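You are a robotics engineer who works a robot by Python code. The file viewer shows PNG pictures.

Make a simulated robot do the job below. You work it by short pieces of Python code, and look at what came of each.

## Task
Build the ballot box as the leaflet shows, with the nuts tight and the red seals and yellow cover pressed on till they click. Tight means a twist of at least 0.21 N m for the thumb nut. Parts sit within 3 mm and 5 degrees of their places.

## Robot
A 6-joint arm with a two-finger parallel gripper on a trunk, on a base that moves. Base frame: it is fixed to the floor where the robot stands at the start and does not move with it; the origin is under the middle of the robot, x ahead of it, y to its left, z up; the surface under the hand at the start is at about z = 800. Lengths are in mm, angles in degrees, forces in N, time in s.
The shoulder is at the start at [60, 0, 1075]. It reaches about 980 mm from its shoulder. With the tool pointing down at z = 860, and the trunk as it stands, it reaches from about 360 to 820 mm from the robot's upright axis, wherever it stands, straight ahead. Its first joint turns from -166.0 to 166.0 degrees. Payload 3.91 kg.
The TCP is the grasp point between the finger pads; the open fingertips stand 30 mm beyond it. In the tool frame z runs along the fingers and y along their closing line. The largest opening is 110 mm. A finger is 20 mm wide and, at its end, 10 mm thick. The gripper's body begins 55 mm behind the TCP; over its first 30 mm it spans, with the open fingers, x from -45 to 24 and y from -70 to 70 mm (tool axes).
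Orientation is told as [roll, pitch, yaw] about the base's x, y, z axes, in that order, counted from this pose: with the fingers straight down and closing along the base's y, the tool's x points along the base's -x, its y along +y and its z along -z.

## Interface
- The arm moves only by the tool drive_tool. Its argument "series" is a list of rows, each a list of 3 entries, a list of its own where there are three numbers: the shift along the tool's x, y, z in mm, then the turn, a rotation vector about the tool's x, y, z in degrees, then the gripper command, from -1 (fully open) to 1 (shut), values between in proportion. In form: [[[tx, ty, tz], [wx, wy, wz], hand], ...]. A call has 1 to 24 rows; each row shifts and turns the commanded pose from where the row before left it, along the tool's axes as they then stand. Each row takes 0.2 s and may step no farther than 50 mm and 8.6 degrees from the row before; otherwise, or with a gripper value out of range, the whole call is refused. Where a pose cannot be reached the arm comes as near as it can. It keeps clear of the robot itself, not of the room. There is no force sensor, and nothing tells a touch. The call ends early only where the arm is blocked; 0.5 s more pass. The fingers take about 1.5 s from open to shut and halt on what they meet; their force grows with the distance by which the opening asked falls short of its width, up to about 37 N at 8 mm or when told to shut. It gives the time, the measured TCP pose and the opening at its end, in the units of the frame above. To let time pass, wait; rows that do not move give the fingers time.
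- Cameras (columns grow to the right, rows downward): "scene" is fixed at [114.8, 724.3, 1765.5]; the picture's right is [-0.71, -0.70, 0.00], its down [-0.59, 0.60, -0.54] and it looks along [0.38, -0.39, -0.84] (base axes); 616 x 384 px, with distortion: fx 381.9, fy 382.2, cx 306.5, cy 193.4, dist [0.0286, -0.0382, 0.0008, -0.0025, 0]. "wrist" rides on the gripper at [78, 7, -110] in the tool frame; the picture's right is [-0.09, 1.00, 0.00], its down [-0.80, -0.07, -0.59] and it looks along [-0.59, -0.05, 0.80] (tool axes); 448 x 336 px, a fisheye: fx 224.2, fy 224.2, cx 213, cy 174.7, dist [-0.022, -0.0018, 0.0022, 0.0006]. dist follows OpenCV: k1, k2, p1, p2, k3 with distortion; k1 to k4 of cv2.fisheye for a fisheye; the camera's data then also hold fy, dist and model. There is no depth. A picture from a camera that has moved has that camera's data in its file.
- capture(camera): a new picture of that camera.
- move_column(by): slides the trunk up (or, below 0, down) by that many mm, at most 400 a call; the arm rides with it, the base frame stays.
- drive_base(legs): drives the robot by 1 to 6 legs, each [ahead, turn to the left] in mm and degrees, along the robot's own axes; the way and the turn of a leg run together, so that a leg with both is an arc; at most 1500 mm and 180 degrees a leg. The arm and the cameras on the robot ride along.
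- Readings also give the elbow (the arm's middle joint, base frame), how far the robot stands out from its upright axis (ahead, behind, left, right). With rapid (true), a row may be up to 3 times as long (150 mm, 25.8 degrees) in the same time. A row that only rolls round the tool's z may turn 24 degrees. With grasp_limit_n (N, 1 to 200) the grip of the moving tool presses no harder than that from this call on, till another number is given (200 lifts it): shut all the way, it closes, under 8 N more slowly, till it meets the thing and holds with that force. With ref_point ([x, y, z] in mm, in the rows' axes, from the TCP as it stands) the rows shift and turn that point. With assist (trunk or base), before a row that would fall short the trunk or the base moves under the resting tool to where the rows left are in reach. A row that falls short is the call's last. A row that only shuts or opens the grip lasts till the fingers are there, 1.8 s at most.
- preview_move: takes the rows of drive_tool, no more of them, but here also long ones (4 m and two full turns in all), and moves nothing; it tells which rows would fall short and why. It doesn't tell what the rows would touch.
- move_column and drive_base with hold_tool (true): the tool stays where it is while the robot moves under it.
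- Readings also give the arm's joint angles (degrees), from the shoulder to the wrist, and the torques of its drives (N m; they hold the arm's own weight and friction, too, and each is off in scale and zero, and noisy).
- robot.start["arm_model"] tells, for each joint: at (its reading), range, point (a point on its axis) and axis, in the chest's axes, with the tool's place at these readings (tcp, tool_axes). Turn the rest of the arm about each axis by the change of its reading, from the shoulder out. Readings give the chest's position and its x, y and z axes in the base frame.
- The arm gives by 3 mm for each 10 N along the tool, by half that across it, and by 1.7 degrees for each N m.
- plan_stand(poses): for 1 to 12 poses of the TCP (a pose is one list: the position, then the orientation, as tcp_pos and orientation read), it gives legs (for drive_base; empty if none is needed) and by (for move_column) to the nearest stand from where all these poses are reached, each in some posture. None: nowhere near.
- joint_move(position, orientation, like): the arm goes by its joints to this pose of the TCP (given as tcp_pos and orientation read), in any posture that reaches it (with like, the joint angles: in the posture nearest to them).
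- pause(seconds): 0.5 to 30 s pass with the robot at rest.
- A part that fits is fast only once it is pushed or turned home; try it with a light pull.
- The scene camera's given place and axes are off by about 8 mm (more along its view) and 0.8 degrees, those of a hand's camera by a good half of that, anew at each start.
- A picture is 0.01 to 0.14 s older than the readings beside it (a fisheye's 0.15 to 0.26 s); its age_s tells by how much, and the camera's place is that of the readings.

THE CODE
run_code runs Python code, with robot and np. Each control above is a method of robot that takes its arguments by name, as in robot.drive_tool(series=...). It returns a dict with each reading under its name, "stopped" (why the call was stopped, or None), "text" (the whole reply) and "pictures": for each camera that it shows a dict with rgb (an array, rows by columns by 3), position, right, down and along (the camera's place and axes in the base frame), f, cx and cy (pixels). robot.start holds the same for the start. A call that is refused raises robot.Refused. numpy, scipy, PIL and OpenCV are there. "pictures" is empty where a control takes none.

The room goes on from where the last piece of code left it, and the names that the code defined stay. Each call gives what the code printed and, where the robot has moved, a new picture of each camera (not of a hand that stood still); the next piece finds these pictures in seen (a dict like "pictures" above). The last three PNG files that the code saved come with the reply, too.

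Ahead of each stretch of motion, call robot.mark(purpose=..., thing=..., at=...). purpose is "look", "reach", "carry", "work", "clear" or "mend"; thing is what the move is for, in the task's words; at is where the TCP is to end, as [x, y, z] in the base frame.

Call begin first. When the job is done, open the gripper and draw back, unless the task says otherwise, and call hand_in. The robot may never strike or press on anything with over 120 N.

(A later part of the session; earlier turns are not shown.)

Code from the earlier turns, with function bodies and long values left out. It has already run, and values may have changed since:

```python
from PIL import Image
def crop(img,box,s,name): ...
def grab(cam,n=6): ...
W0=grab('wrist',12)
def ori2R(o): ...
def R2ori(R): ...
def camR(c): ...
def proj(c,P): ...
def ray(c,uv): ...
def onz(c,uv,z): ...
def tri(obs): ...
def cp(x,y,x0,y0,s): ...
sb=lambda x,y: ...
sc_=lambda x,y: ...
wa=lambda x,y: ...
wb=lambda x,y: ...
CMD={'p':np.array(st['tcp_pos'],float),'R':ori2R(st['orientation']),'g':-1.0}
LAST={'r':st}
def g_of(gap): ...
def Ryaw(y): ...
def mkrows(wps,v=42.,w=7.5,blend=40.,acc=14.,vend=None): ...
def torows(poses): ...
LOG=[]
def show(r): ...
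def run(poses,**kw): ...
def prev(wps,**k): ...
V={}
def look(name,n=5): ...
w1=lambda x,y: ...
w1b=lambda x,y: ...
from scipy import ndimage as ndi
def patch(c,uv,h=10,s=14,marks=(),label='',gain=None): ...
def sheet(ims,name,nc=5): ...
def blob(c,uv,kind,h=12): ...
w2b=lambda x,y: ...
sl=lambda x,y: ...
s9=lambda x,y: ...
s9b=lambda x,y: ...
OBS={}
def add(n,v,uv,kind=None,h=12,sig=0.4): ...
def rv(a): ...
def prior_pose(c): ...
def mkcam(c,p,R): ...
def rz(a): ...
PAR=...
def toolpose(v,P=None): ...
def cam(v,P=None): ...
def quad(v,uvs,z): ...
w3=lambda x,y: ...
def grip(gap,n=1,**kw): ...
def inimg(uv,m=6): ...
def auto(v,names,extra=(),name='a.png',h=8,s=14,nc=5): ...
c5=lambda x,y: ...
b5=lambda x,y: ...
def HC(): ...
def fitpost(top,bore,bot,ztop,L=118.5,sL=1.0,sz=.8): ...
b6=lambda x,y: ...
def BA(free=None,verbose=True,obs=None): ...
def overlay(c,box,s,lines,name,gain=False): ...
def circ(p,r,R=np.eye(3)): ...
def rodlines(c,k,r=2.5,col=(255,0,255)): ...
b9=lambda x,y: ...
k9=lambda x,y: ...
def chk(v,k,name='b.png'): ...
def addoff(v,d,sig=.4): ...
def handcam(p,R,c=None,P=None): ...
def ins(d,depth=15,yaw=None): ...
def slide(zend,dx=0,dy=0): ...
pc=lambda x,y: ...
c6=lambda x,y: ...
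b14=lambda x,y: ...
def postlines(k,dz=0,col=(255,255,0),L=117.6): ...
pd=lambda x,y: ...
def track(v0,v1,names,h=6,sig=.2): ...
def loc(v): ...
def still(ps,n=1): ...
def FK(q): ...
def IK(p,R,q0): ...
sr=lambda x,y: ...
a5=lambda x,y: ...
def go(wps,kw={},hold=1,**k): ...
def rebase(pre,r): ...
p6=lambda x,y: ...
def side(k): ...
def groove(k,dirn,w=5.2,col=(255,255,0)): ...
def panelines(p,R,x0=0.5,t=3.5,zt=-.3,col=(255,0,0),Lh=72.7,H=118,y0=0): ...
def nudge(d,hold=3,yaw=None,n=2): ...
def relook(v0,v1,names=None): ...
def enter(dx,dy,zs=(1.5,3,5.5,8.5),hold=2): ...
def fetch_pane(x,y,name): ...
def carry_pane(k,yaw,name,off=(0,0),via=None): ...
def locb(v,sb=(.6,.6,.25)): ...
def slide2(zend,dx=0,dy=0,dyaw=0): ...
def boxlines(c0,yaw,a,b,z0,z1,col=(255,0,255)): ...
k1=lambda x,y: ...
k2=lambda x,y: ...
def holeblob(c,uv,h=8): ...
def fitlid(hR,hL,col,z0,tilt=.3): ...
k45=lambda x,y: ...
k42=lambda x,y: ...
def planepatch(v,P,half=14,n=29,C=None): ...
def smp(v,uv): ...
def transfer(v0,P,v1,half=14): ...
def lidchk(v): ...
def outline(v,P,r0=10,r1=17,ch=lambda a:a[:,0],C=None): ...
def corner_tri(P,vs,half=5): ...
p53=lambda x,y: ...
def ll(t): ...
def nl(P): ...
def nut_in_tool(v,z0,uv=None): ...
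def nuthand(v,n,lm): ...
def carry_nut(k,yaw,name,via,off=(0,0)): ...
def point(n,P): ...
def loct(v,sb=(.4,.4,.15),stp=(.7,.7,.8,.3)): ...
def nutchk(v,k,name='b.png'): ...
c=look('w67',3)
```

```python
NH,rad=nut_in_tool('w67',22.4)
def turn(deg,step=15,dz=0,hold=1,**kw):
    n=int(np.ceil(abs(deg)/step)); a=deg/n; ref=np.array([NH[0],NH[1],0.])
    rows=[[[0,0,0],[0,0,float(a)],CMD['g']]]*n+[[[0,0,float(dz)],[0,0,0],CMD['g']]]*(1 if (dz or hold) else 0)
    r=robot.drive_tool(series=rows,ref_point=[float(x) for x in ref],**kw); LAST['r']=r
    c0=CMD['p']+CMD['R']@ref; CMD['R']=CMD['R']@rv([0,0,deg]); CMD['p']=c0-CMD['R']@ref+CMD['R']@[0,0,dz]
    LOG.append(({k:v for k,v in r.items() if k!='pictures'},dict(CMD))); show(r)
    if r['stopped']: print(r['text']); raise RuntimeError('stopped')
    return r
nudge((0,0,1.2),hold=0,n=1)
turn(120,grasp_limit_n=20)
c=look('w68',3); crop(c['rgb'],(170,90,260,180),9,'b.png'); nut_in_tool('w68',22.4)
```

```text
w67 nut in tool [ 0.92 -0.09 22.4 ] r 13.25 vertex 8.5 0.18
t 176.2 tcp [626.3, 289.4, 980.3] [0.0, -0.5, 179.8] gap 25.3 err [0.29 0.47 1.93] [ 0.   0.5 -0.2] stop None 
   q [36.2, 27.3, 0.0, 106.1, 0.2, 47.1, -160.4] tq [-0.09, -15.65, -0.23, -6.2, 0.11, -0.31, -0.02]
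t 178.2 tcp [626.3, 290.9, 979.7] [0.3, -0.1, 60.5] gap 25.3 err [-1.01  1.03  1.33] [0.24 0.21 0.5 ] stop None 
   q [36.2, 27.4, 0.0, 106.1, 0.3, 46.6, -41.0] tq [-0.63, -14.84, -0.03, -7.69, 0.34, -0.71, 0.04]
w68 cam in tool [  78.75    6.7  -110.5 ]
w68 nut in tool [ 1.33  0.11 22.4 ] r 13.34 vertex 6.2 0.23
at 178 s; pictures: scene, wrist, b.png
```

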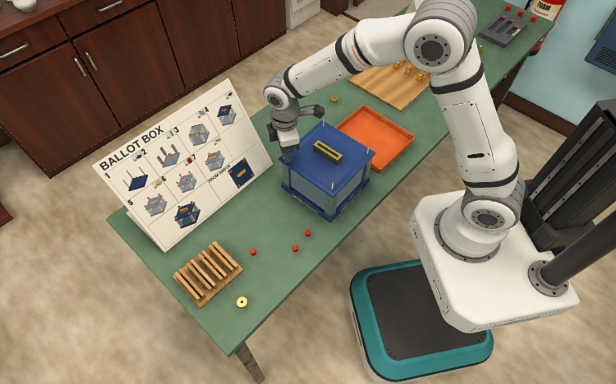

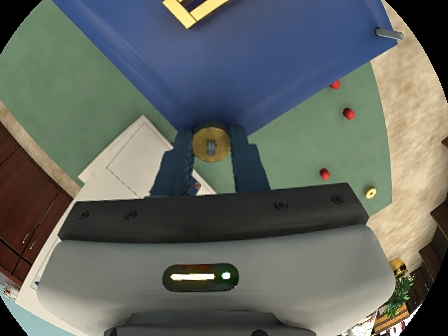

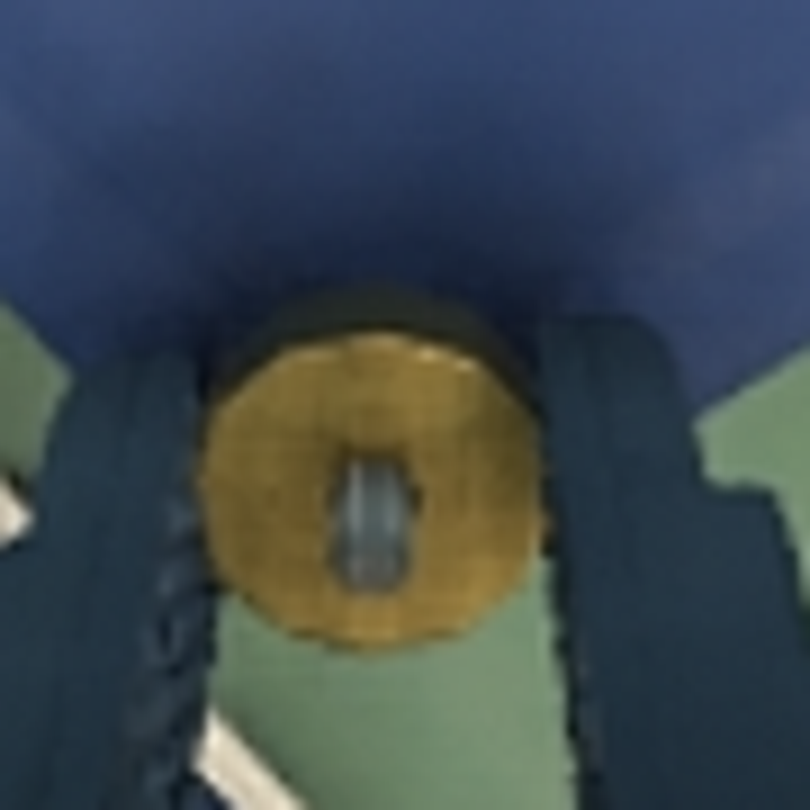

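```python
TOT=120
while LAST['r']['joint angles'][6]<160:
    a=min(50,166-LAST['r']['joint angles'][6]); r=turn(a,step=17,hold=0); TOT+=a
    if abs(r['joint torques'][6])>.14: break
print('total',TOT)
c=look('w69',3); crop(c['rgb'],(170,90,260,180),9,'b.png'); nut_in_tool('w69',22.4)
```

```text
t 179.3 tcp [626.8, 290.5, 979.6] [0.1, 0.3, 10.0] gap 25.3 err [-1.02  1.22  1.23] [ 0.05  0.31 -0.  ] stop None 
   q [36.3, 27.5, 0.0, 106.0, 0.2, 46.8, 9.4] tq [-0.72, -14.83, 0.19, -7.63, 0.21, -0.52, -0.04]
t 180.5 tcp [627.0, 289.4, 980.5] [-0.1, 0.3, -39.8] gap 25.4 err [-0.69  0.9   2.13] [0.12 0.29 0.2 ] stop None 
   q [36.3, 27.5, 0.0, 106.0, 0.2, 46.8, 59.2] tq [-0.65, -15.25, -0.17, -7.39, 0.13, -0.51, 0.08]
t 181.4 tcp [626.3, 289.4, 980.3] [-0.2, 0.3, -89.5] gap 25.3 err [-0.72  1.3   1.93] [0.3 0.2 0.5] stop None 
   q [36.5, 27.4, 0.0, 106.3, 0.6, 46.5, 108.5] tq [0.9, -15.91, -0.18, -7.05, -0.32, -0.65, 0.03]
t 182.6 tcp [625.2, 288.9, 980.6] [-0.5, 0.0, -139.7] gap 25.3 err [-1.08  0.54  2.23] [0.38 0.32 0.3 ] stop None 
   q [36.4, 27.3, 0.0, 106.4, 0.5, 46.4, 158.9] tq [-0.23, -14.92, -0.14, -6.49, -0.04, -0.12, 0.08]
t 183.1 tcp [625.1, 288.9, 980.6] [-0.5, 0.0, -146.8] gap 25.3 err [-1.1   0.45  2.23] [0.42 0.27 0.3 ] stop None 
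   q [36.4, 27.2, 0.0, 106.5, 0.5, 46.4, 165.9] tq [-0.24, -16.22, -0.09, -7.15, 0.02, -0.34, 0.04]
total 327.1
w69 cam in tool [  80.09    7.6  -108.77]
w69 nut in tool [ 0.93 -0.13 22.4 ] r 13.25 vertex 8.7 0.16
at 183 s; pictures: scene, wrist, b.png
```

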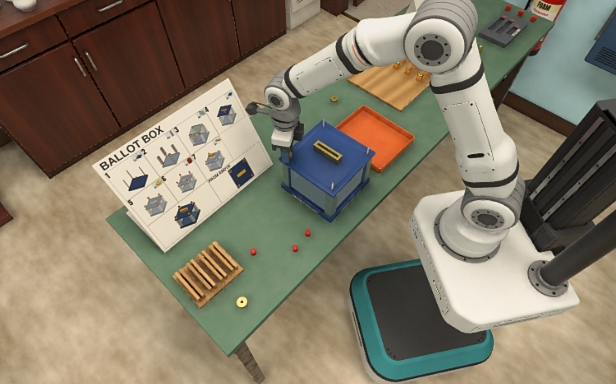

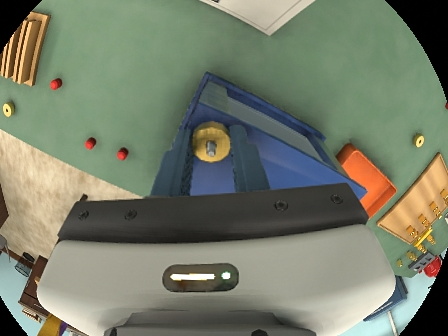

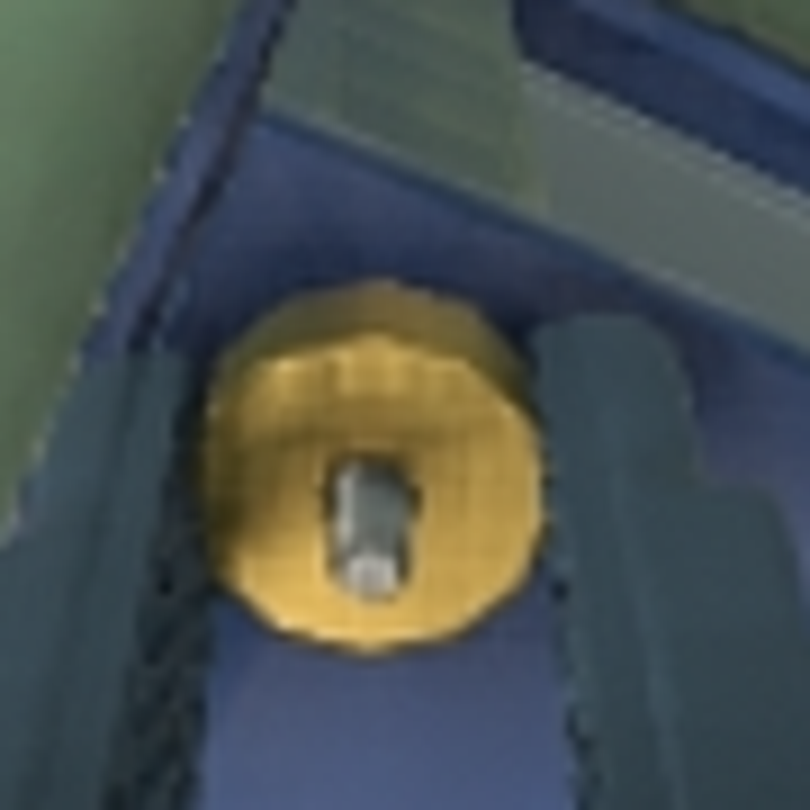

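```python
def rewind(deg=330,dz=0):
    grip(36); turn(-deg,step=24,hold=1,dz=dz)
rewind(330,-1)
c=look('w70',3); crop(c['rgb'],(170,90,260,180),9,'b.png')
S6=grab('scene',8); crop(S6['rgb'],(270,125,310,175),18,'a.png')
```

```text
t 183.9 tcp [625.6, 290.1, 977.8] [-0.4, -0.5, -147.0] gap 36.3 err [-0.6   1.65 -0.57] [0.06 0.64 0.1 ] stop None 
   q [36.3, 27.6, 0.0, 106.3, 0.2, 46.7, 166.3] tq [-0.21, -18.41, 0.07, -7.73, 0.01, 0.05, 0.01]
t 187.3 tcp [625.8, 290.4, 978.2] [0.0, -0.3, -177.0] gap 36.3 err [-0.21  1.52 -1.17] [-0.02  0.3   0.1 ] stop None 
   q [36.2, 27.5, 0.0, 106.3, 0.1, 46.5, -163.5] tq [0.47, -18.18, -0.17, -8.09, -0.01, 0.1, 0.05]
w70 cam in tool [  80.13    7.73 -109.42]
at 187 s; pictures: scene, wrist, b.png, a.png
```

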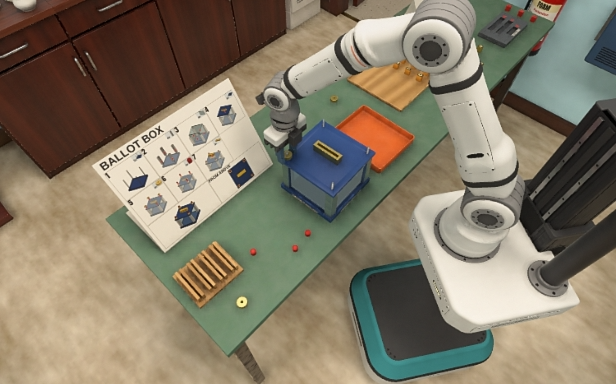

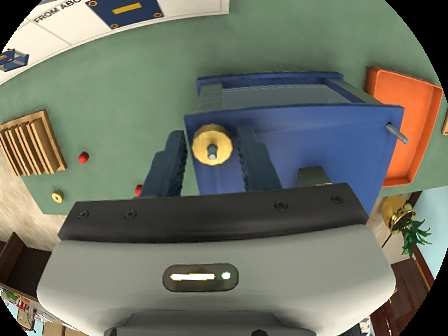

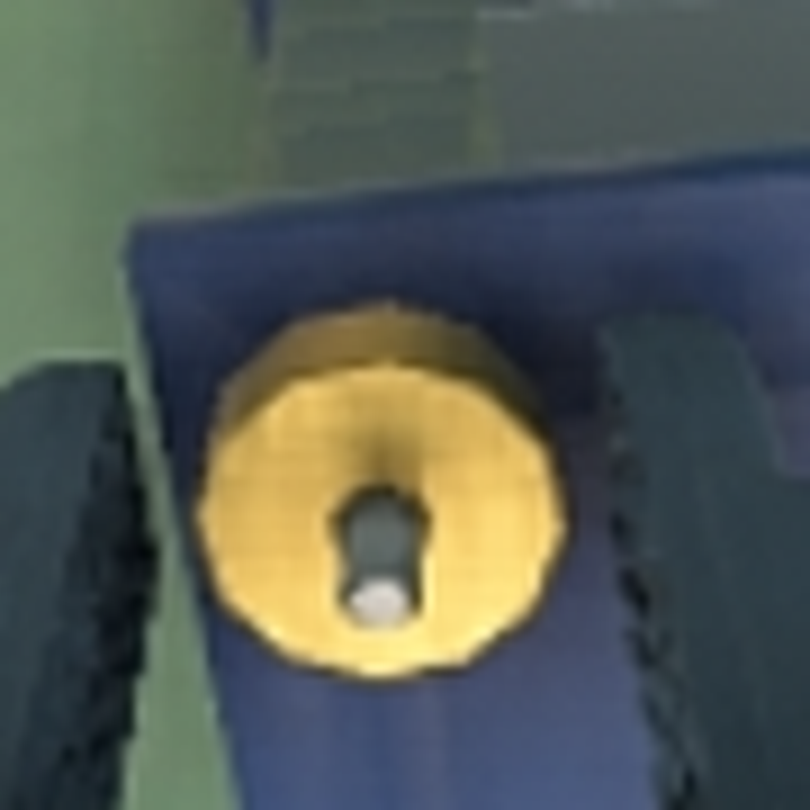

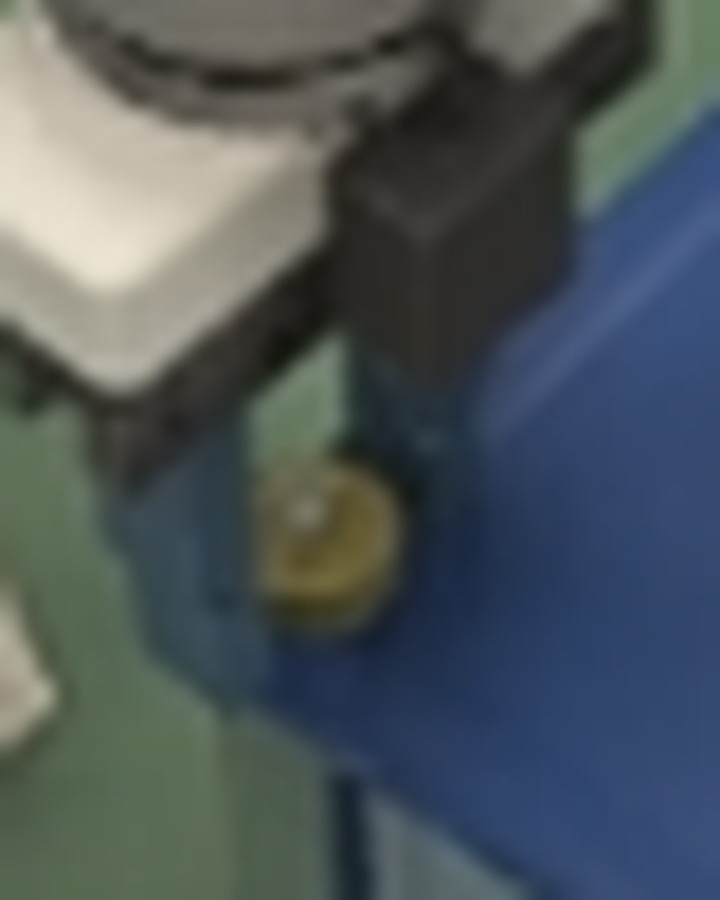

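```python
def tipmeas(v,ztool):
    """nut top and rod tip in the tool frame; returns protrusion"""
    P,rad=nut_in_tool(v,ztool); C=handcam(np.zeros(3),np.eye(3),V[v]); return P,C
kk=lambda x,y:cp(x,y,170,90,9)
for v,uv,z in [('w66',(372,532),22.4),('w67',(372,565),22.4),('w68',(372,572),22.4),('w69',(375,573),22.4),('w70',(379,598),20.3)]:
    P,C=tipmeas(v,z); t=tri([(C,kk(*uv)),(mkcam(W0,P,np.diag([1.,1,1])),(213,174.7))])[0]; print('   protrusion',(P-t).round(2))
crop(V['w70']['rgb'],(186,120,240,170),18,'b.png'); crop(V['w69']['rgb'],(186,118,240,168),18,'a.png')
```

```text
w66 nut in tool [ 0.95 -0.08 22.4 ] r 13.27 vertex 8.5 0.2
   protrusion [ 0.   -0.04  5.09]
w67 nut in tool [ 0.92 -0.09 22.4 ] r 13.25 vertex 8.5 0.18
   protrusion [ 0.01 -0.06  9.79]
w68 nut in tool [ 1.33  0.11 22.4 ] r 13.34 vertex 6.2 0.23
   protrusion [-0.    0.02 11.49]
w69 nut in tool [ 0.93 -0.13 22.4 ] r 13.25 vertex 8.7 0.16
   protrusion [ 0.02 -0.18 10.92]
w70 nut in tool [-0.36  0.46 20.3 ] r 13.4 vertex 6.6 0.23
   protrusion [-0.    0.02 10.22]
at 187 s; pictures: b.png, a.png
```

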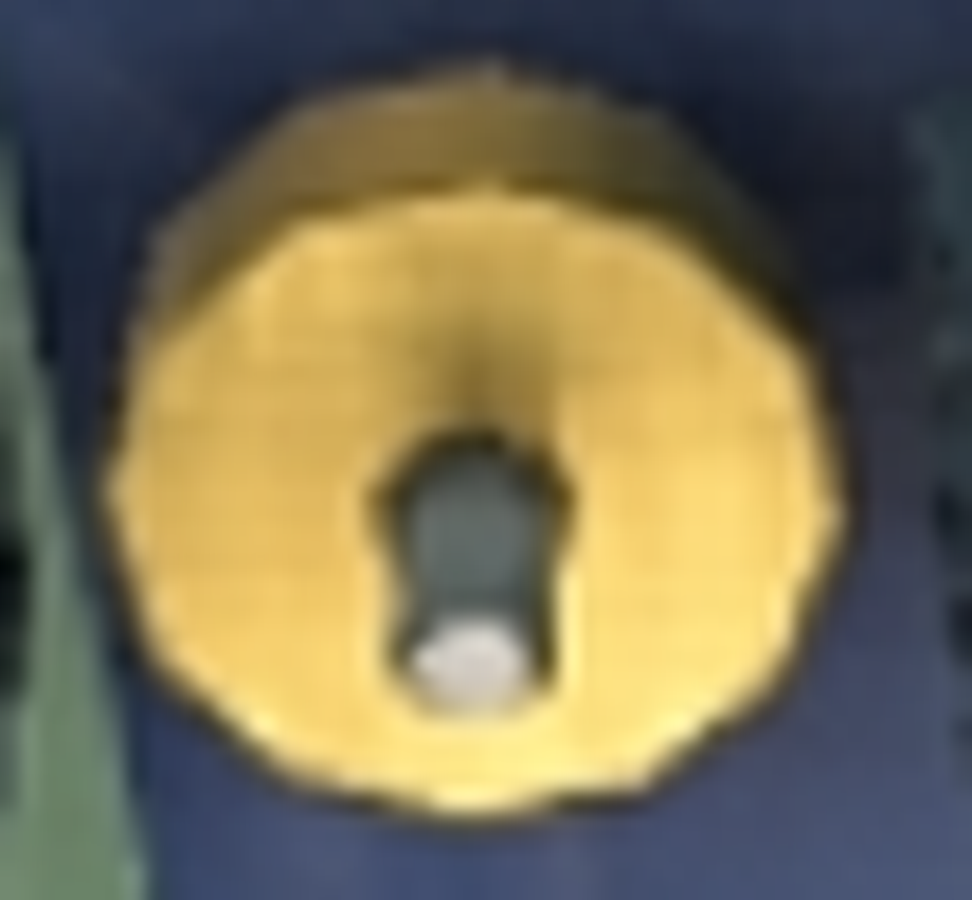

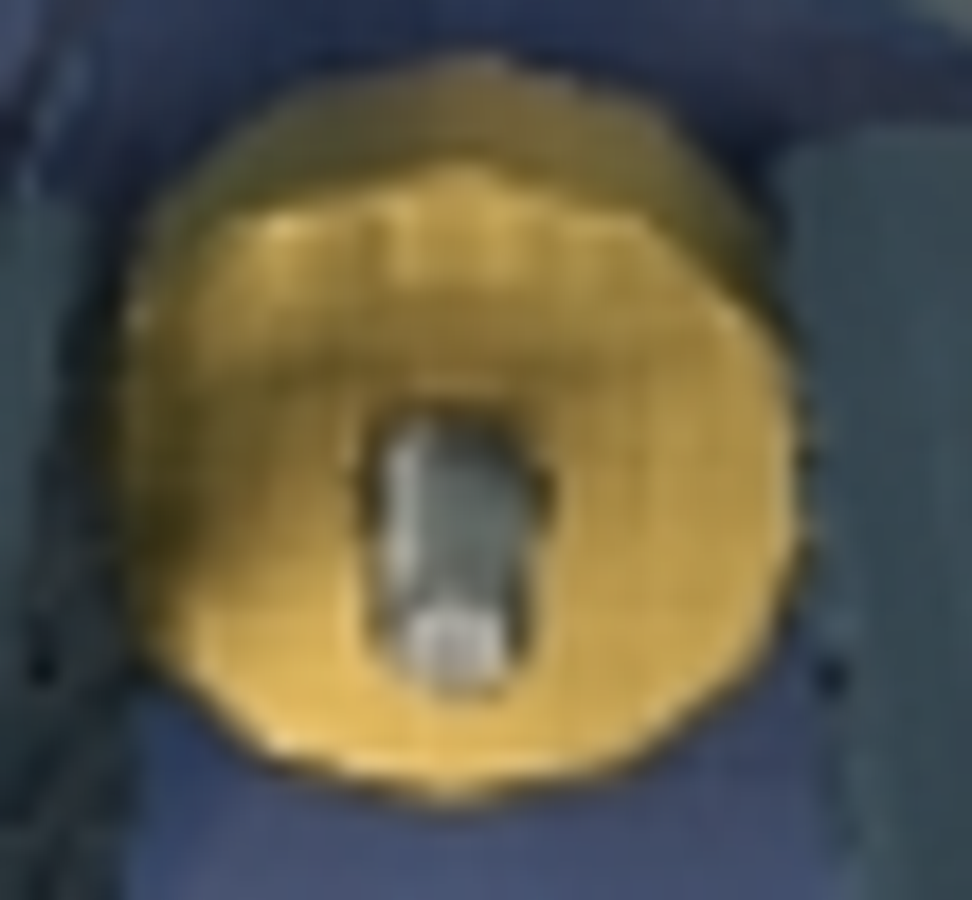

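```python
nudge(CMD['R']@[-.5,.3,-2.0],hold=0,n=1)
grip(0,grasp_limit_n=20)
c=look('w71',3); NH,rad=nut_in_tool('w71',21.5)
nudge((0,0,-3),hold=0,n=1)
while LAST['r']['joint angles'][6]<160:
    a=min(66,166.5-LAST['r']['joint angles'][6]); r=turn(a,step=17,hold=0); TOT+=a
    if abs(r['joint torques'][6])>.14: break
print('total',TOT)
c=look('w72',3); sheet([Image.fromarray(V[v]['rgb']).crop((186,118,240,168)).resize((648,600),Image.BICUBIC) for v in('w71','w72')],'b.png',2); nut_in_tool('w72',21.5)
```

```text
t 187.9 tcp [625.4, 290.5, 980.2] [0.0, -0.3, -177.1] gap 36.3 err [-0.13  1.94 -1.17] [-0.02  0.3   0.  ] stop None 
   q [36.3, 27.3, 0.0, 106.4, 0.1, 46.6, -163.4] tq [0.05, -18.94, -0.28, -7.66, 0.0, 0.05, 0.04]
t 188.9 tcp [625.9, 290.1, 979.9] [0.0, -0.4, -177.1] gap 27.2 err [ 0.37  1.54 -1.47] [-0.02  0.4   0.  ] stop None 
   q [36.3, 27.3, 0.0, 106.3, 0.2, 46.7, -163.4] tq [1.89, -18.04, 0.16, -8.64, -0.41, -0.13, -0.01]
w71 cam in tool [  79.87    7.39 -108.66]
w71 nut in tool [ 1.15 -0.06 21.5 ] r 13.3 vertex 7.0 0.24
t 189.3 tcp [625.8, 290.1, 979.9] [-0.1, -0.2, -177.2] gap 26.9 err [0.27 1.54 1.53] [ 0.09  0.2  -0.1 ] stop None 
   q [36.2, 27.4, 0.0, 106.3, 0.1, 46.6, -163.3] tq [0.23, -14.33, -0.32, -5.81, -0.11, -0.23, 0.04]
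t 190.6 tcp [626.3, 290.6, 979.6] [0.4, -0.1, 117.3] gap 26.9 err [0.2  0.92 1.23] [-0.09  0.4   0.4 ] stop None 
   q [36.2, 27.5, 0.0, 106.0, 0.1, 46.9, -97.7] tq [-0.14, -15.48, -0.15, -6.04, 0.2, -0.42, 0.06]
t 191.8 tcp [626.7, 291.2, 979.1] [0.2, -0.1, 51.1] gap 26.9 err [-0.65  1.59  0.73] [0.2  0.09 0.2 ] stop None 
   q [36.3, 27.4, 0.0, 106.2, 0.4, 46.4, -31.8] tq [-0.56, -16.42, -0.28, -7.79, 0.24, -0.44, 0.11]
t 193.0 tcp [627.2, 290.7, 978.8] [-0.2, 0.6, -14.8] gap 26.8 err [-0.6   2.26  0.43] [-0.04  0.63  0.3 ] stop None 
   q [36.3, 27.7, 0.0, 105.9, 0.3, 46.9, 34.0] tq [1.57, -16.44, -0.43, -7.3, -0.31, -0.41, 0.08]
t 194.4 tcp [626.6, 287.7, 979.4] [-0.3, 0.0, -81.1] gap 26.3 err [-0.31  0.15  1.03] [-0.05  0.3   0.  ] stop None 
   q [36.4, 27.5, 0.0, 106.2, 0.1, 46.6, 100.4] tq [1.1, -17.36, -0.2, -9.02, -0.21, -0.77, 0.05]
t 195.7 tcp [624.7, 289.1, 977.8] [-0.3, -0.1, -147.6] gap 25.4 err [-1.04  1.1  -0.57] [ 0.2   0.25 -0.5 ] stop None 
   q [36.4, 27.3, 0.0, 106.7, 0.4, 46.3, 166.6] tq [0.9, -18.81, 0.0, -9.09, -0.46, -0.79, 0.05]
total 657.1
w72 cam in tool [  78.84    6.82 -110.38]
w72 nut in tool [ 2.4 -0.1 21.5] r 13.23 vertex 25.9 0.15
at 196 s; pictures: scene, wrist, b.png
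```

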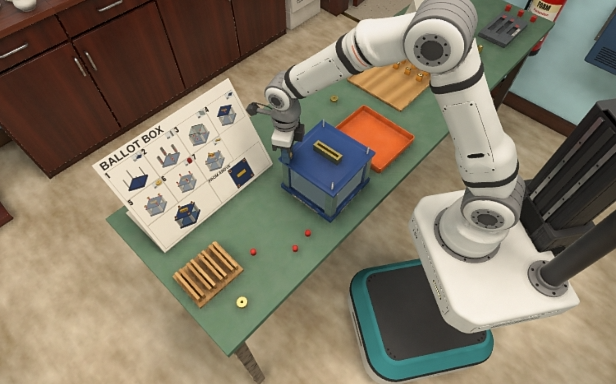

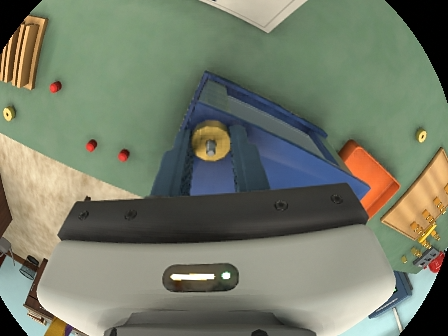

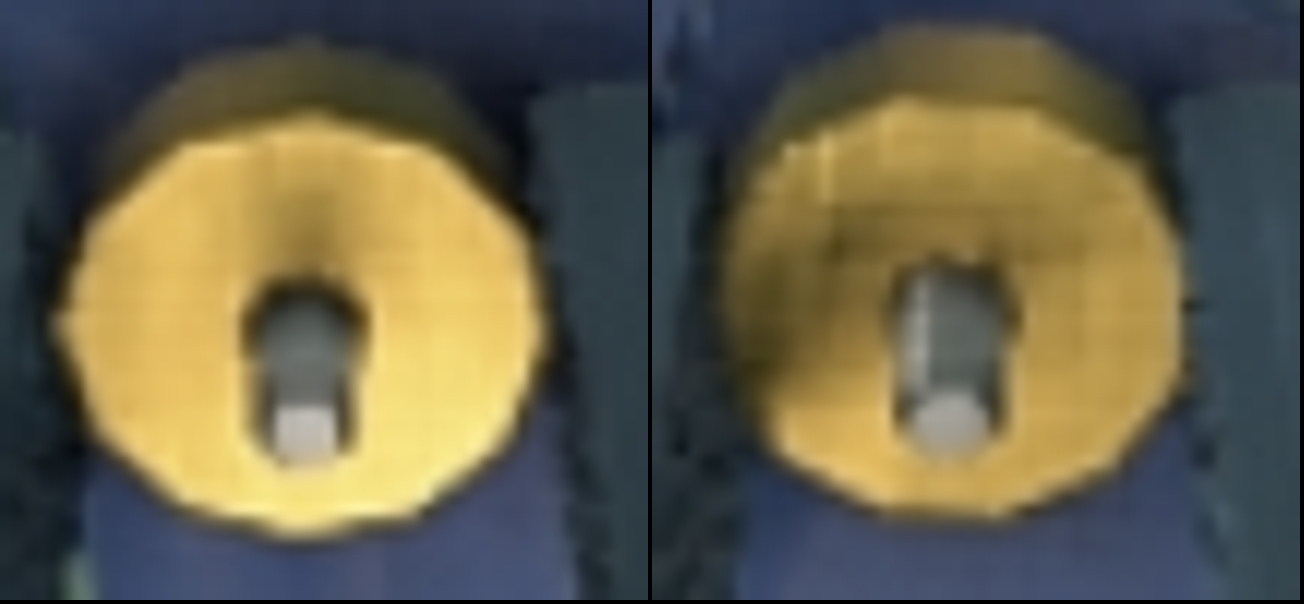

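```python
def tipfit(v,uv):
    g=V[v]['fl']; h=5; x0=int(round(uv[0]))-h;y0=int(round(uv[1]))-h; a=g[y0:y0+2*h+1,x0:x0+2*h+1,2]; w=np.clip((a-a.max()*.72)/(a.max()*.15),0,1); lab,n=ndi.label(w>0); w=w*(lab==lab[h,h]); cy,cx=ndi.center_of_mass(w); return np.array([cx+x0,cy+y0])
for v,uv in [('w69',kk(375,573)),('w72',cp(298,422,186,118,12))]:
    V[v]['vs']=np.array([2,2,2,.3,.3,.4]); V[v]['nocmd']=True
    auto(v,['seal1','seal2','seal3','nut1'],['nut3','leafBR','tcFR'],name='a.png' if v=='w69' else 'b.png',s=10,nc=7)
    add('FLtop',v,tipfit(v,uv),sig=.15)
    u=proj(cam(v),point('nut3',PAR))[0]; add('nut3',v,u,'dark',2)
    p_,R_=locb(v)
    z0=((point('FLtop',PAR)-p_)@R_)[2]+10.5; P,rad=nut_in_tool(v,z0); Cw=cam(v)
    t=tri([(Cw,proj(Cw,p_+R_@P)[0]),(mkcam(W0,point('FLtop',PAR),np.diag([1,-1,-1.])),(213,174.7))])[0]; print('   nut top z',t)
```

```text
cost 62.24893924426718 234
v_w69 [-2.55 -2.74  0.12 -0.41  0.21  1.07] +- [0.89 0.85 0.54 0.15 0.22 0.13]
base [551.28 200.98   4.61  79.94  79.99 813.45 968.75] +- [0.94 0.95 0.24 0.   0.   0.   0.  ]
{('seal1', 'w69'): [0.6, -0.9], ('seal3', 'w69'): [-0.7, 0.3], ('nut3', 'w69'): [-0.0, 1.3]}
tool [623.65 286.51 980.05] [  -0.23   -0.37 -145.79] cmd [625.74 288.   978.37]
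w69 nut in tool [ 1.27 -0.07 21.79] r 13.19 vertex 8.9 0.16
   nut top z [624.5  287.2  958.19]
cost 59.63309682773456 240
v_w72 [-4.16 -4.43 -0.95  0.03  0.03  0.35] +- [0.68 0.53 0.43 0.11 0.18 0.09]
base [550.42 200.55   4.7   79.94  79.99 813.45 968.75] +- [0.65 0.53 0.23 0.   0.   0.   0.  ]
{('seal1', 'w72'): [0.5, -0.7], ('seal3', 'w72'): [-0.8, 0.2], ('nut1', 'w72'): [0.0, 1.4], ('nut3', 'w72'): [-0.1, 0.7]}
tool [620.88 284.9  977.04] [  -0.35   -0.11 -147.18] cmd [625.74 288.   978.37]
w72 nut in tool [ 3.89  0.06 18.78] r 12.97 vertex 26.0 0.16
   nut top z [623.55 286.8  957.17]
at 196 s; pictures: a.png, b.png
```

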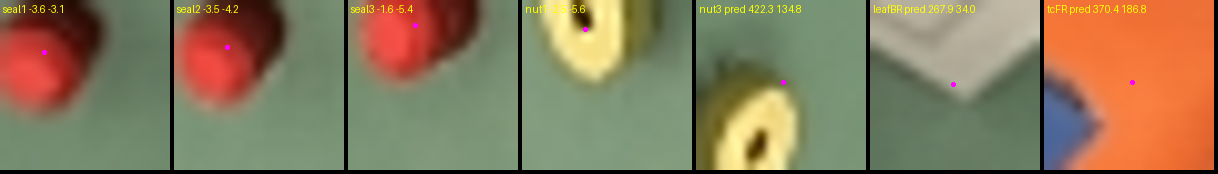

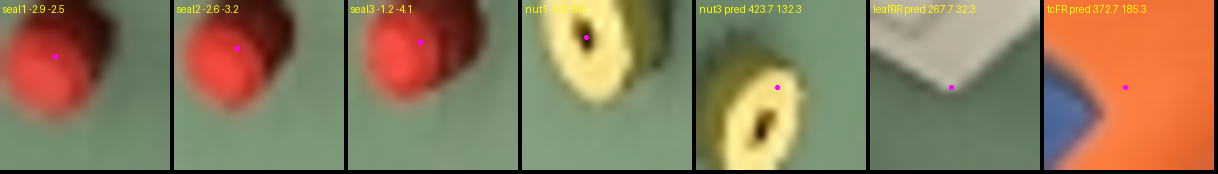

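```python
for v in ['w69','w72']:
    for k in [k for k in OBS if k[1]==v]: del OBS[k]
    PAR.pop('v_'+v,None)
PAR['base'][:3]=[553.03,203.28,4.59]
NS=[0]
def stroke(dz=1.0,steps=(66,66,66,66,66),lim=.14,z0=21.8,back=None,F=20):
    global NH,TOT
    NS[0]+=1; v='n%d'%NS[0]
    back=back or 30*int((LAST['r']['joint angles'][6]+168)//30)
    grip(36); turn(-back,step=24,hold=1,dz=dz-1.5)
    grip(0,grasp_limit_n=F); look(v,3); NH,rad=nut_in_tool(v,z0)
    C=handcam(np.zeros(3),np.eye(3),V[v]); uv=tipfit(v,proj(C,NH-[0,0,PROT[0]])[0]); t=tri([(C,uv),(mkcam(W0,NH,np.eye(3)),(213,174.7))])[0]; PROT[0]=(NH-t)[2]; print('   PROTRUSION',PROT[0].round(2))
    first=True
    for a in steps:
        a=min(a,167-LAST['r']['joint angles'][6])
        if a<3: break
        if first: nudge((0,0,-1.5),hold=0,n=1); first=False
        r=turn(a,step=22,hold=0); TOT+=a
        if abs(r['joint torques'][6])>lim: print('TORQUE'); break
    print('total',TOT); crop(V[v]['rgb'],(186,118,240,168),12,'b.png')
PROT=[11.5]
stroke(dz=.5)
```

```text
t 196.2 tcp [626.8, 288.4, 977.8] [-0.3, -0.3, -147.2] gap 36.2 err [ 1.06  0.4  -0.57] [ 0.09  0.41 -0.1 ] stop None 
   q [36.4, 27.4, 0.0, 106.5, 0.4, 46.3, 166.3] tq [0.1, -18.45, 0.1, -8.18, 0.02, 0.1, -0.03]
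t 199.5 tcp [625.6, 290.6, 979.1] [0.0, -0.4, -176.7] gap 36.2 err [ 0.07  2.04 -0.27] [-0.02  0.4   0.4 ] stop None 
   q [36.2, 27.4, 0.0, 106.5, 0.1, 46.5, -163.7] tq [0.01, -18.97, 0.15, -7.66, -0.05, 0.08, 0.11]
t 201.1 tcp [625.7, 290.8, 978.8] [-0.1, -0.4, -177.1] gap 26.9 err [ 0.17  2.24 -0.57] [ 0.08  0.4  -0.  ] stop None 
   q [36.2, 27.4, 0.0, 106.5, 0.1, 46.5, -163.3] tq [-0.08, -19.45, -0.14, -9.32, 0.05, -0.03, -0.05]
n1 cam in tool [  79.26    7.37 -108.77]
n1 nut in tool [ 0.85 -0.12 21.8 ] r 13.4 vertex 24.1 0.15
   PROTRUSION 12.26
t 202.0 tcp [625.7, 290.8, 978.8] [-0.1, -0.4, -177.1] gap 26.9 err [0.17 2.24 0.93] [ 0.08  0.4  -0.  ] stop None 
   q [36.2, 27.5, 0.0, 106.4, 0.1, 46.5, -163.3] tq [-0.47, -16.9, -0.24, -7.52, -0.06, -0.06, 0.09]
t 203.1 tcp [627.0, 290.3, 977.6] [0.4, -0.3, 117.0] gap 26.9 err [ 1.12  0.87 -0.27] [0.09 0.49 0.1 ] stop None 
   q [36.2, 27.6, 0.0, 106.3, 0.4, 46.5, -97.7] tq [-0.52, -17.14, -0.08, -7.41, 0.03, -0.11, 0.02]
t 204.2 tcp [626.7, 290.6, 976.5] [0.3, 0.2, 50.8] gap 26.9 err [-0.12  1.14 -1.37] [ 0.03  0.36 -0.1 ] stop None 
   q [36.2, 27.7, 0.0, 106.1, 0.3, 46.5, -31.3] tq [-0.53, -17.25, -0.13, -8.14, 0.28, -0.6, 0.07]
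t 205.2 tcp [627.3, 290.0, 977.7] [-0.2, 0.3, -15.3] gap 26.9 err [ 0.07  1.38 -0.17] [-0.11  0.34 -0.2 ] stop None 
   q [36.3, 27.8, 0.0, 106.0, 0.1, 46.6, 34.8] tq [-0.02, -17.19, -0.02, -8.77, -0.3, -0.72, 0.05]
t 206.2 tcp [627.4, 289.5, 975.8] [-0.3, -0.1, -81.2] gap 26.9 err [ 0.77  1.6  -2.07] [-0.14  0.28 -0.1 ] stop None 
   q [36.3, 27.6, 0.0, 106.4, -0.1, 46.3, 100.9] tq [-1.12, -17.66, 0.05, -7.89, 0.19, -0.54, 0.01]
t 207.2 tcp [625.8, 287.5, 977.0] [-0.2, -0.2, -147.2] gap 26.9 err [ 0.08 -0.66 -0.87] [ 0.06  0.28 -0.1 ] stop None 
   q [36.3, 27.4, 0.0, 106.7, 0.3, 46.0, 166.5] tq [1.15, -18.37, -0.24, -8.01, -0.4, -0.3, 0.07]
total 987.1
at 207 s; pictures: scene, wrist, b.png
```

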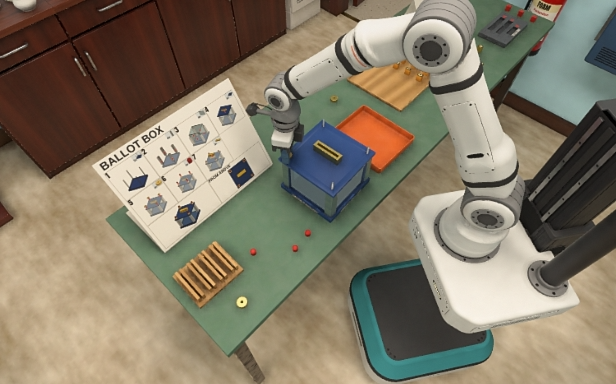

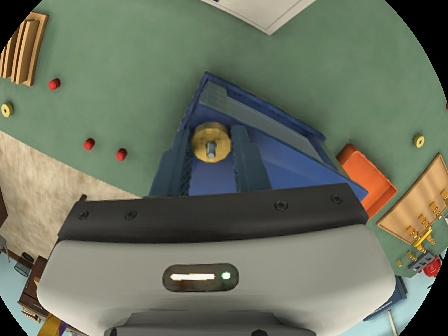

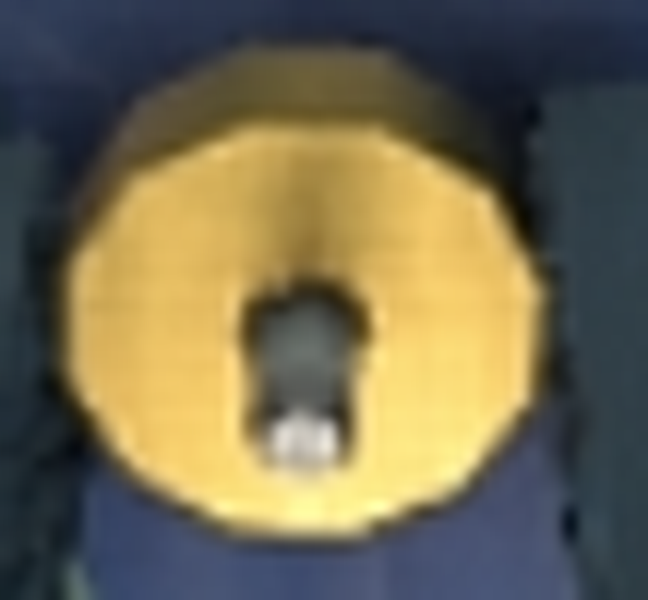

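```python
robot.mark(purpose='work',thing='thumb nut',at=[625.8,287.5,976])
stroke(dz=1.0)
```

```text
t 207.7 tcp [627.7, 288.8, 977.0] [-0.2, -0.2, -147.3] gap 36.0 err [ 1.98  0.64 -0.87] [ 0.06  0.28 -0.2 ] stop None 
   q [36.4, 27.5, 0.0, 106.6, 0.2, 46.0, 166.7] tq [0.27, -18.26, -0.16, -8.16, 0.09, 0.16, -0.01]
t 211.2 tcp [625.5, 292.3, 978.3] [0.0, -0.2, -176.7] gap 36.0 err [-0.03  3.74 -0.07] [-0.01  0.2   0.4 ] stop None 
   q [36.1, 27.6, 0.0, 106.3, 0.2, 46.4, -163.6] tq [-0.31, -19.05, -0.08, -7.78, -0.01, 0.09, 0.07]
t 212.2 tcp [626.8, 289.7, 977.6] [0.1, -0.3, -177.2] gap 27.2 err [ 1.27  1.14 -0.77] [-0.11  0.29 -0.1 ] stop None 
   q [36.2, 27.6, 0.0, 106.3, 0.0, 46.4, -163.2] tq [-2.12, -18.07, -0.3, -7.68, 0.44, 0.22, 0.06]
n2 cam in tool [  79.26    7.6  -109.5 ]
n2 nut in tool [-0.27 -0.12 21.8 ] r 13.44 vertex 22.2 0.15
   PROTRUSION 12.89
t 212.5 tcp [626.8, 289.7, 977.6] [0.1, -0.3, -177.2] gap 27.2 err [1.27 1.14 0.73] [-0.11  0.29 -0.1 ] stop None 
   q [36.2, 27.6, 0.0, 106.3, 0.0, 46.3, -163.2] tq [-1.83, -16.63, -0.19, -6.7, 0.42, 0.09, 0.05]
t 213.5 tcp [626.6, 289.5, 977.4] [0.1, -0.2, 117.3] gap 27.2 err [1.34 1.13 0.53] [0.13 0.18 0.4 ] stop None 
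   q [36.2, 27.5, 0.0, 106.6, 0.1, 45.9, -97.8] tq [-1.33, -16.08, -0.24, -4.86, 0.16, 0.63, 0.06]
t 214.7 tcp [626.4, 289.5, 977.2] [0.1, -0.1, 50.9] gap 27.2 err [1.41 0.96 0.33] [0.14 0.01 0.  ] stop None 
   q [36.2, 27.5, 0.0, 106.6, 0.1, 46.0, -31.4] tq [-0.68, -18.18, 0.09, -5.77, 0.29, 0.78, 0.0]
t 215.7 tcp [626.4, 288.8, 977.7] [0.0, 0.1, -15.1] gap 27.2 err [ 1.37 -0.06  0.83] [0.03 0.1  0.  ] stop None 
   q [36.1, 27.6, 0.0, 106.5, -0.1, 46.1, 34.9] tq [-1.84, -17.16, 0.03, -6.28, 0.4, 0.32, 0.07]
t 216.6 tcp [626.5, 288.9, 977.5] [-0.3, 0.0, -81.1] gap 27.2 err [ 1.16 -0.05  0.63] [-0.05  0.3   0.  ] stop None 
   q [36.2, 27.6, 0.0, 106.5, 0.0, 46.1, 100.8] tq [-1.72, -17.9, -0.14, -7.25, 0.5, 0.35, 0.07]
t 217.7 tcp [626.7, 288.8, 977.3] [-0.2, 0.0, -147.1] gap 27.2 err [1.15 0.09 0.43] [0.17 0.11 0.  ] stop None 
   q [36.2, 27.6, 0.0, 106.5, 0.2, 46.0, 166.5] tq [-2.28, -18.67, -0.11, -7.76, 0.65, -0.14, 0.1]
total 1317.1
at 218 s; pictures: scene, wrist, b.png
```

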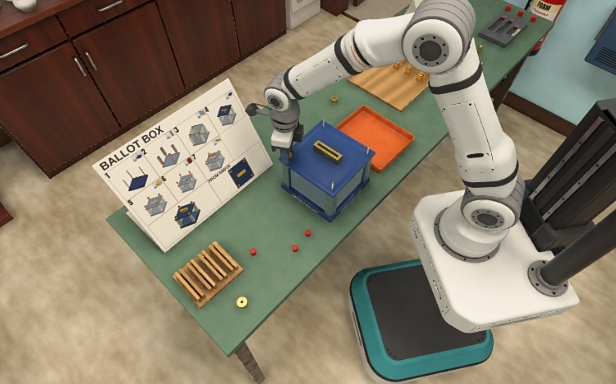

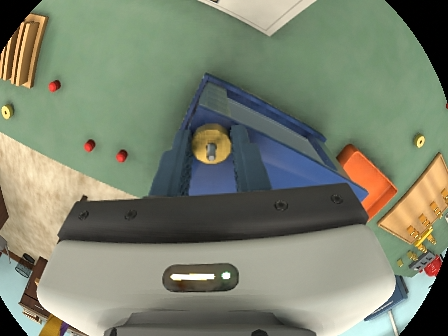

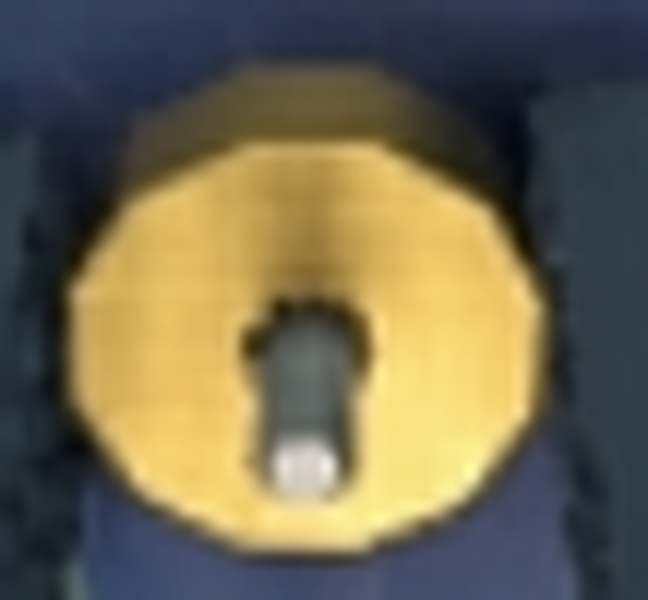

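```python
stroke(dz=1.0)
```

```text
t 218.2 tcp [626.5, 291.6, 976.7] [-0.2, -0.1, -147.3] gap 36.0 err [ 0.95  2.89 -0.17] [ 0.11  0.19 -0.2 ] stop None 
   q [36.1, 27.7, 0.0, 106.4, 0.2, 46.0, 166.9] tq [-0.28, -18.21, -0.2, -7.95, -0.12, 0.12, -0.04]
t 221.6 tcp [626.2, 291.2, 976.4] [0.0, -0.3, -177.3] gap 36.0 err [ 0.67  2.64 -0.97] [-0.01  0.3  -0.2 ] stop None 
   q [36.2, 27.6, 0.0, 106.6, 0.0, 46.0, -163.2] tq [-0.08, -18.9, -0.3, -7.66, 0.03, 0.06, 0.07]
t 222.6 tcp [626.3, 290.5, 975.8] [0.0, -0.3, -177.3] gap 25.4 err [ 0.77  1.94 -1.57] [-0.01  0.3  -0.2 ] stop None 
   q [36.2, 27.6, 0.0, 106.5, 0.1, 46.1, -163.2] tq [-0.48, -19.04, -0.07, -7.5, 0.03, -0.09, -0.03]
n3 cam in tool [  79.14    5.86 -109.72]
n3 nut in tool [ 0.05 -0.15 21.8 ] r 13.38 vertex 22.2 0.14
   PROTRUSION 14.1
t 223.0 tcp [626.3, 290.5, 975.8] [0.0, -0.3, -177.3] gap 25.5 err [ 0.77  1.94 -0.07] [-0.01  0.3  -0.2 ] stop None 
   q [36.2, 27.7, 0.0, 106.5, 0.1, 46.0, -163.2] tq [0.89, -15.8, -0.07, -4.86, -0.16, 0.33, 0.04]
t 224.1 tcp [626.5, 290.9, 975.6] [0.1, -0.2, 117.0] gap 25.5 err [ 1.09  2.22 -0.27] [0.13 0.18 0.1 ] stop None 
   q [36.2, 27.7, 0.0, 106.5, 0.3, 46.0, -97.6] tq [-0.14, -17.09, -0.08, -7.44, -0.05, 0.22, 0.05]
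t 225.1 tcp [626.1, 290.5, 976.1] [0.3, 0.1, 50.8] gap 25.5 err [0.62 1.66 0.23] [ 0.11  0.3  -0.1 ] stop None 
   q [36.2, 27.7, 0.0, 106.4, 0.3, 46.0, -31.4] tq [0.29, -16.92, -0.17, -6.86, 0.06, 0.27, 0.1]
t 226.5 tcp [626.0, 290.2, 974.4] [0.0, 0.3, -15.2] gap 27.2 err [ 0.35  1.36 -1.47] [ 0.08  0.29 -0.1 ] stop None 
   q [36.3, 27.8, 0.0, 106.5, 0.3, 46.0, 34.6] tq [0.08, -17.95, 0.01, -7.67, -0.04, 0.07, 0.26]
TORQUE
total 1515.1
at 227 s; pictures: scene, wrist, b.png
```

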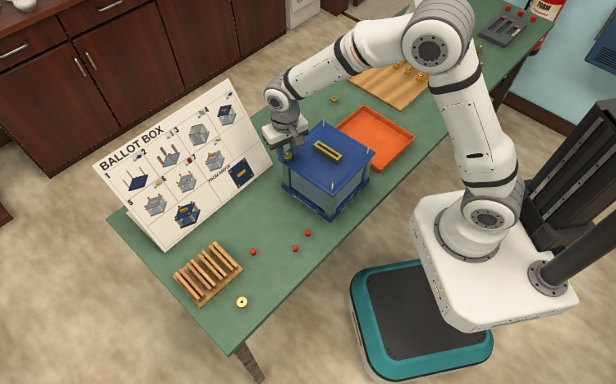

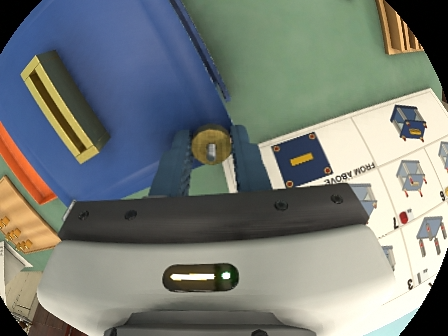

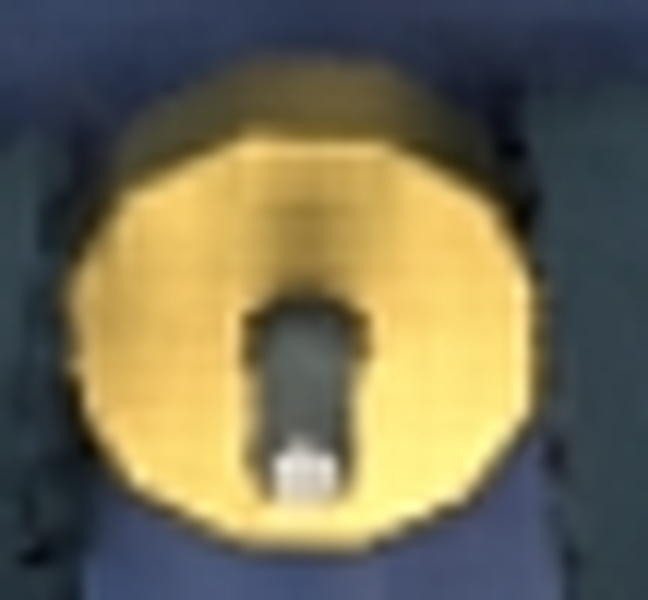

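```python
c=look('n3b',6); print(c['r']['joint torques'],c['r']['finger_gap'],c['r']['orientation'],c['r']['tcp_pos'], c['r'].keys())
tq=[robot.capture(camera='wrist')['joint torques'][6] for i in range(8)]; print(tq)
nut_in_tool('n3b',21.8); crop(V['n3b']['rgb'],(176,108,250,178),10,'b.png')
print([ (round(l[0]['time'],1) if 'time' in l[0] else None,l[0]['joint torques'][6]) for l in LOG[-45:]])
```

```text
n3b cam in tool [  78.17    6.79 -110.19]
Traceback (most recent call last):
  File "code120", line 1, in <module>
    c=look('n3b',6); print(c['r']['joint torques'],c['r']['finger_gap'],c['r']['orientation'],c['r']['tcp_pos'], c['r'].keys())
                           ~~~~~~^^^^^^^^^^^^^^^^^
KeyError: 'joint torques'
at 227 s; pictures: none, as the robot has not moved
```

```python
print(c['r'])
nut_in_tool('n3b',21.8); crop(V['n3b']['rgb'],(176,108,250,178),10,'b.png')
print(LAST['r']['text'])
print([ (l[0]['joint torques'][6]) for l in LOG[-45:]])
```

```text
{'stopped': None, 'text': 'taken', 'taken': ''}
n3b nut in tool [-0.42 -0.06 21.8 ] r 13.72 vertex 28.4 0.28
t: 226.5
tcp_pos: [626.0, 290.2, 974.4]
orientation: [0.0, 0.3, -15.2]
finger_gap: 27.2
joint angles: [36.3, 27.8, 0.0, 106.5, 0.3, 46.0, 34.6]
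joint torques: [0.08, -17.95, 0.01, -7.67, -0.04, 0.07, 0.26]
elbow: [355.1, 192.9, 1409.4]
joints allow a turn about the tool's z of: [130.0, -200.0]
trunk travel left (down, up): [-500.0, 110.0]
robot x, y, heading: [111.9, 68.4, 55.6]
stands out: [533.0, 260.0, 263.0, 360.0]
chest position: [113.0, 68.1, 1074.3]
chest axes: [[0.5617, 0.8274, -0.0001], [-0.8274, 0.5617, 0.0], [0.0, 0.0001, 1.0]]
[0.05, 0.07, -0.03, -0.02, 0.04, -0.04, 0.08, 0.03, 0.08, 0.04, 0.01, 0.05, 0.04, -0.01, 0.04, 0.06, 0.11, 0.08, 0.05, 0.05, -0.03, 0.11, -0.05, 0.09, 0.02, 0.07, 0.05, 0.01, 0.07, -0.01, 0.07, 0.06, 0.05, 0.06, 0.0, 0.07, 0.07, 0.1, -0.04, 0.07, -0.03, 0.04, 0.05, 0.1, 0.26]
at 227 s; pictures: b.png
```

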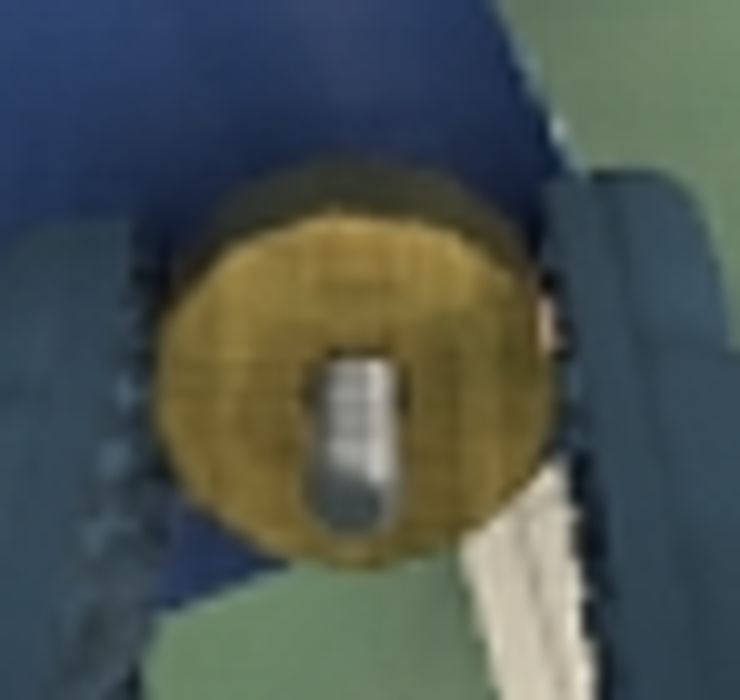

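```python
r=turn(8,step=4,hold=1,grasp_limit_n=32); TOT+=8
look('n3c',4); nut_in_tool('n3c',21.8); crop(V['n3c']['rgb'],(176,108,250,178),10,'b.png')
```

```text
t 227.3 tcp [625.9, 290.1, 974.2] [0.1, 0.2, -22.7] gap 26.9 err [ 0.23  1.27 -1.67] [0.17 0.15 0.4 ] stop None 
   q [36.3, 27.7, 0.0, 106.6, 0.3, 45.7, 42.0] tq [0.91, -17.41, 0.06, -5.79, 0.04, 0.42, 0.17]
n3c cam in tool [  76.06    6.7  -110.72]
n3c nut in tool [-0.32 -0.1  21.8 ] r 13.69 vertex 27.8 0.12
at 227 s; pictures: scene, wrist, b.png
```

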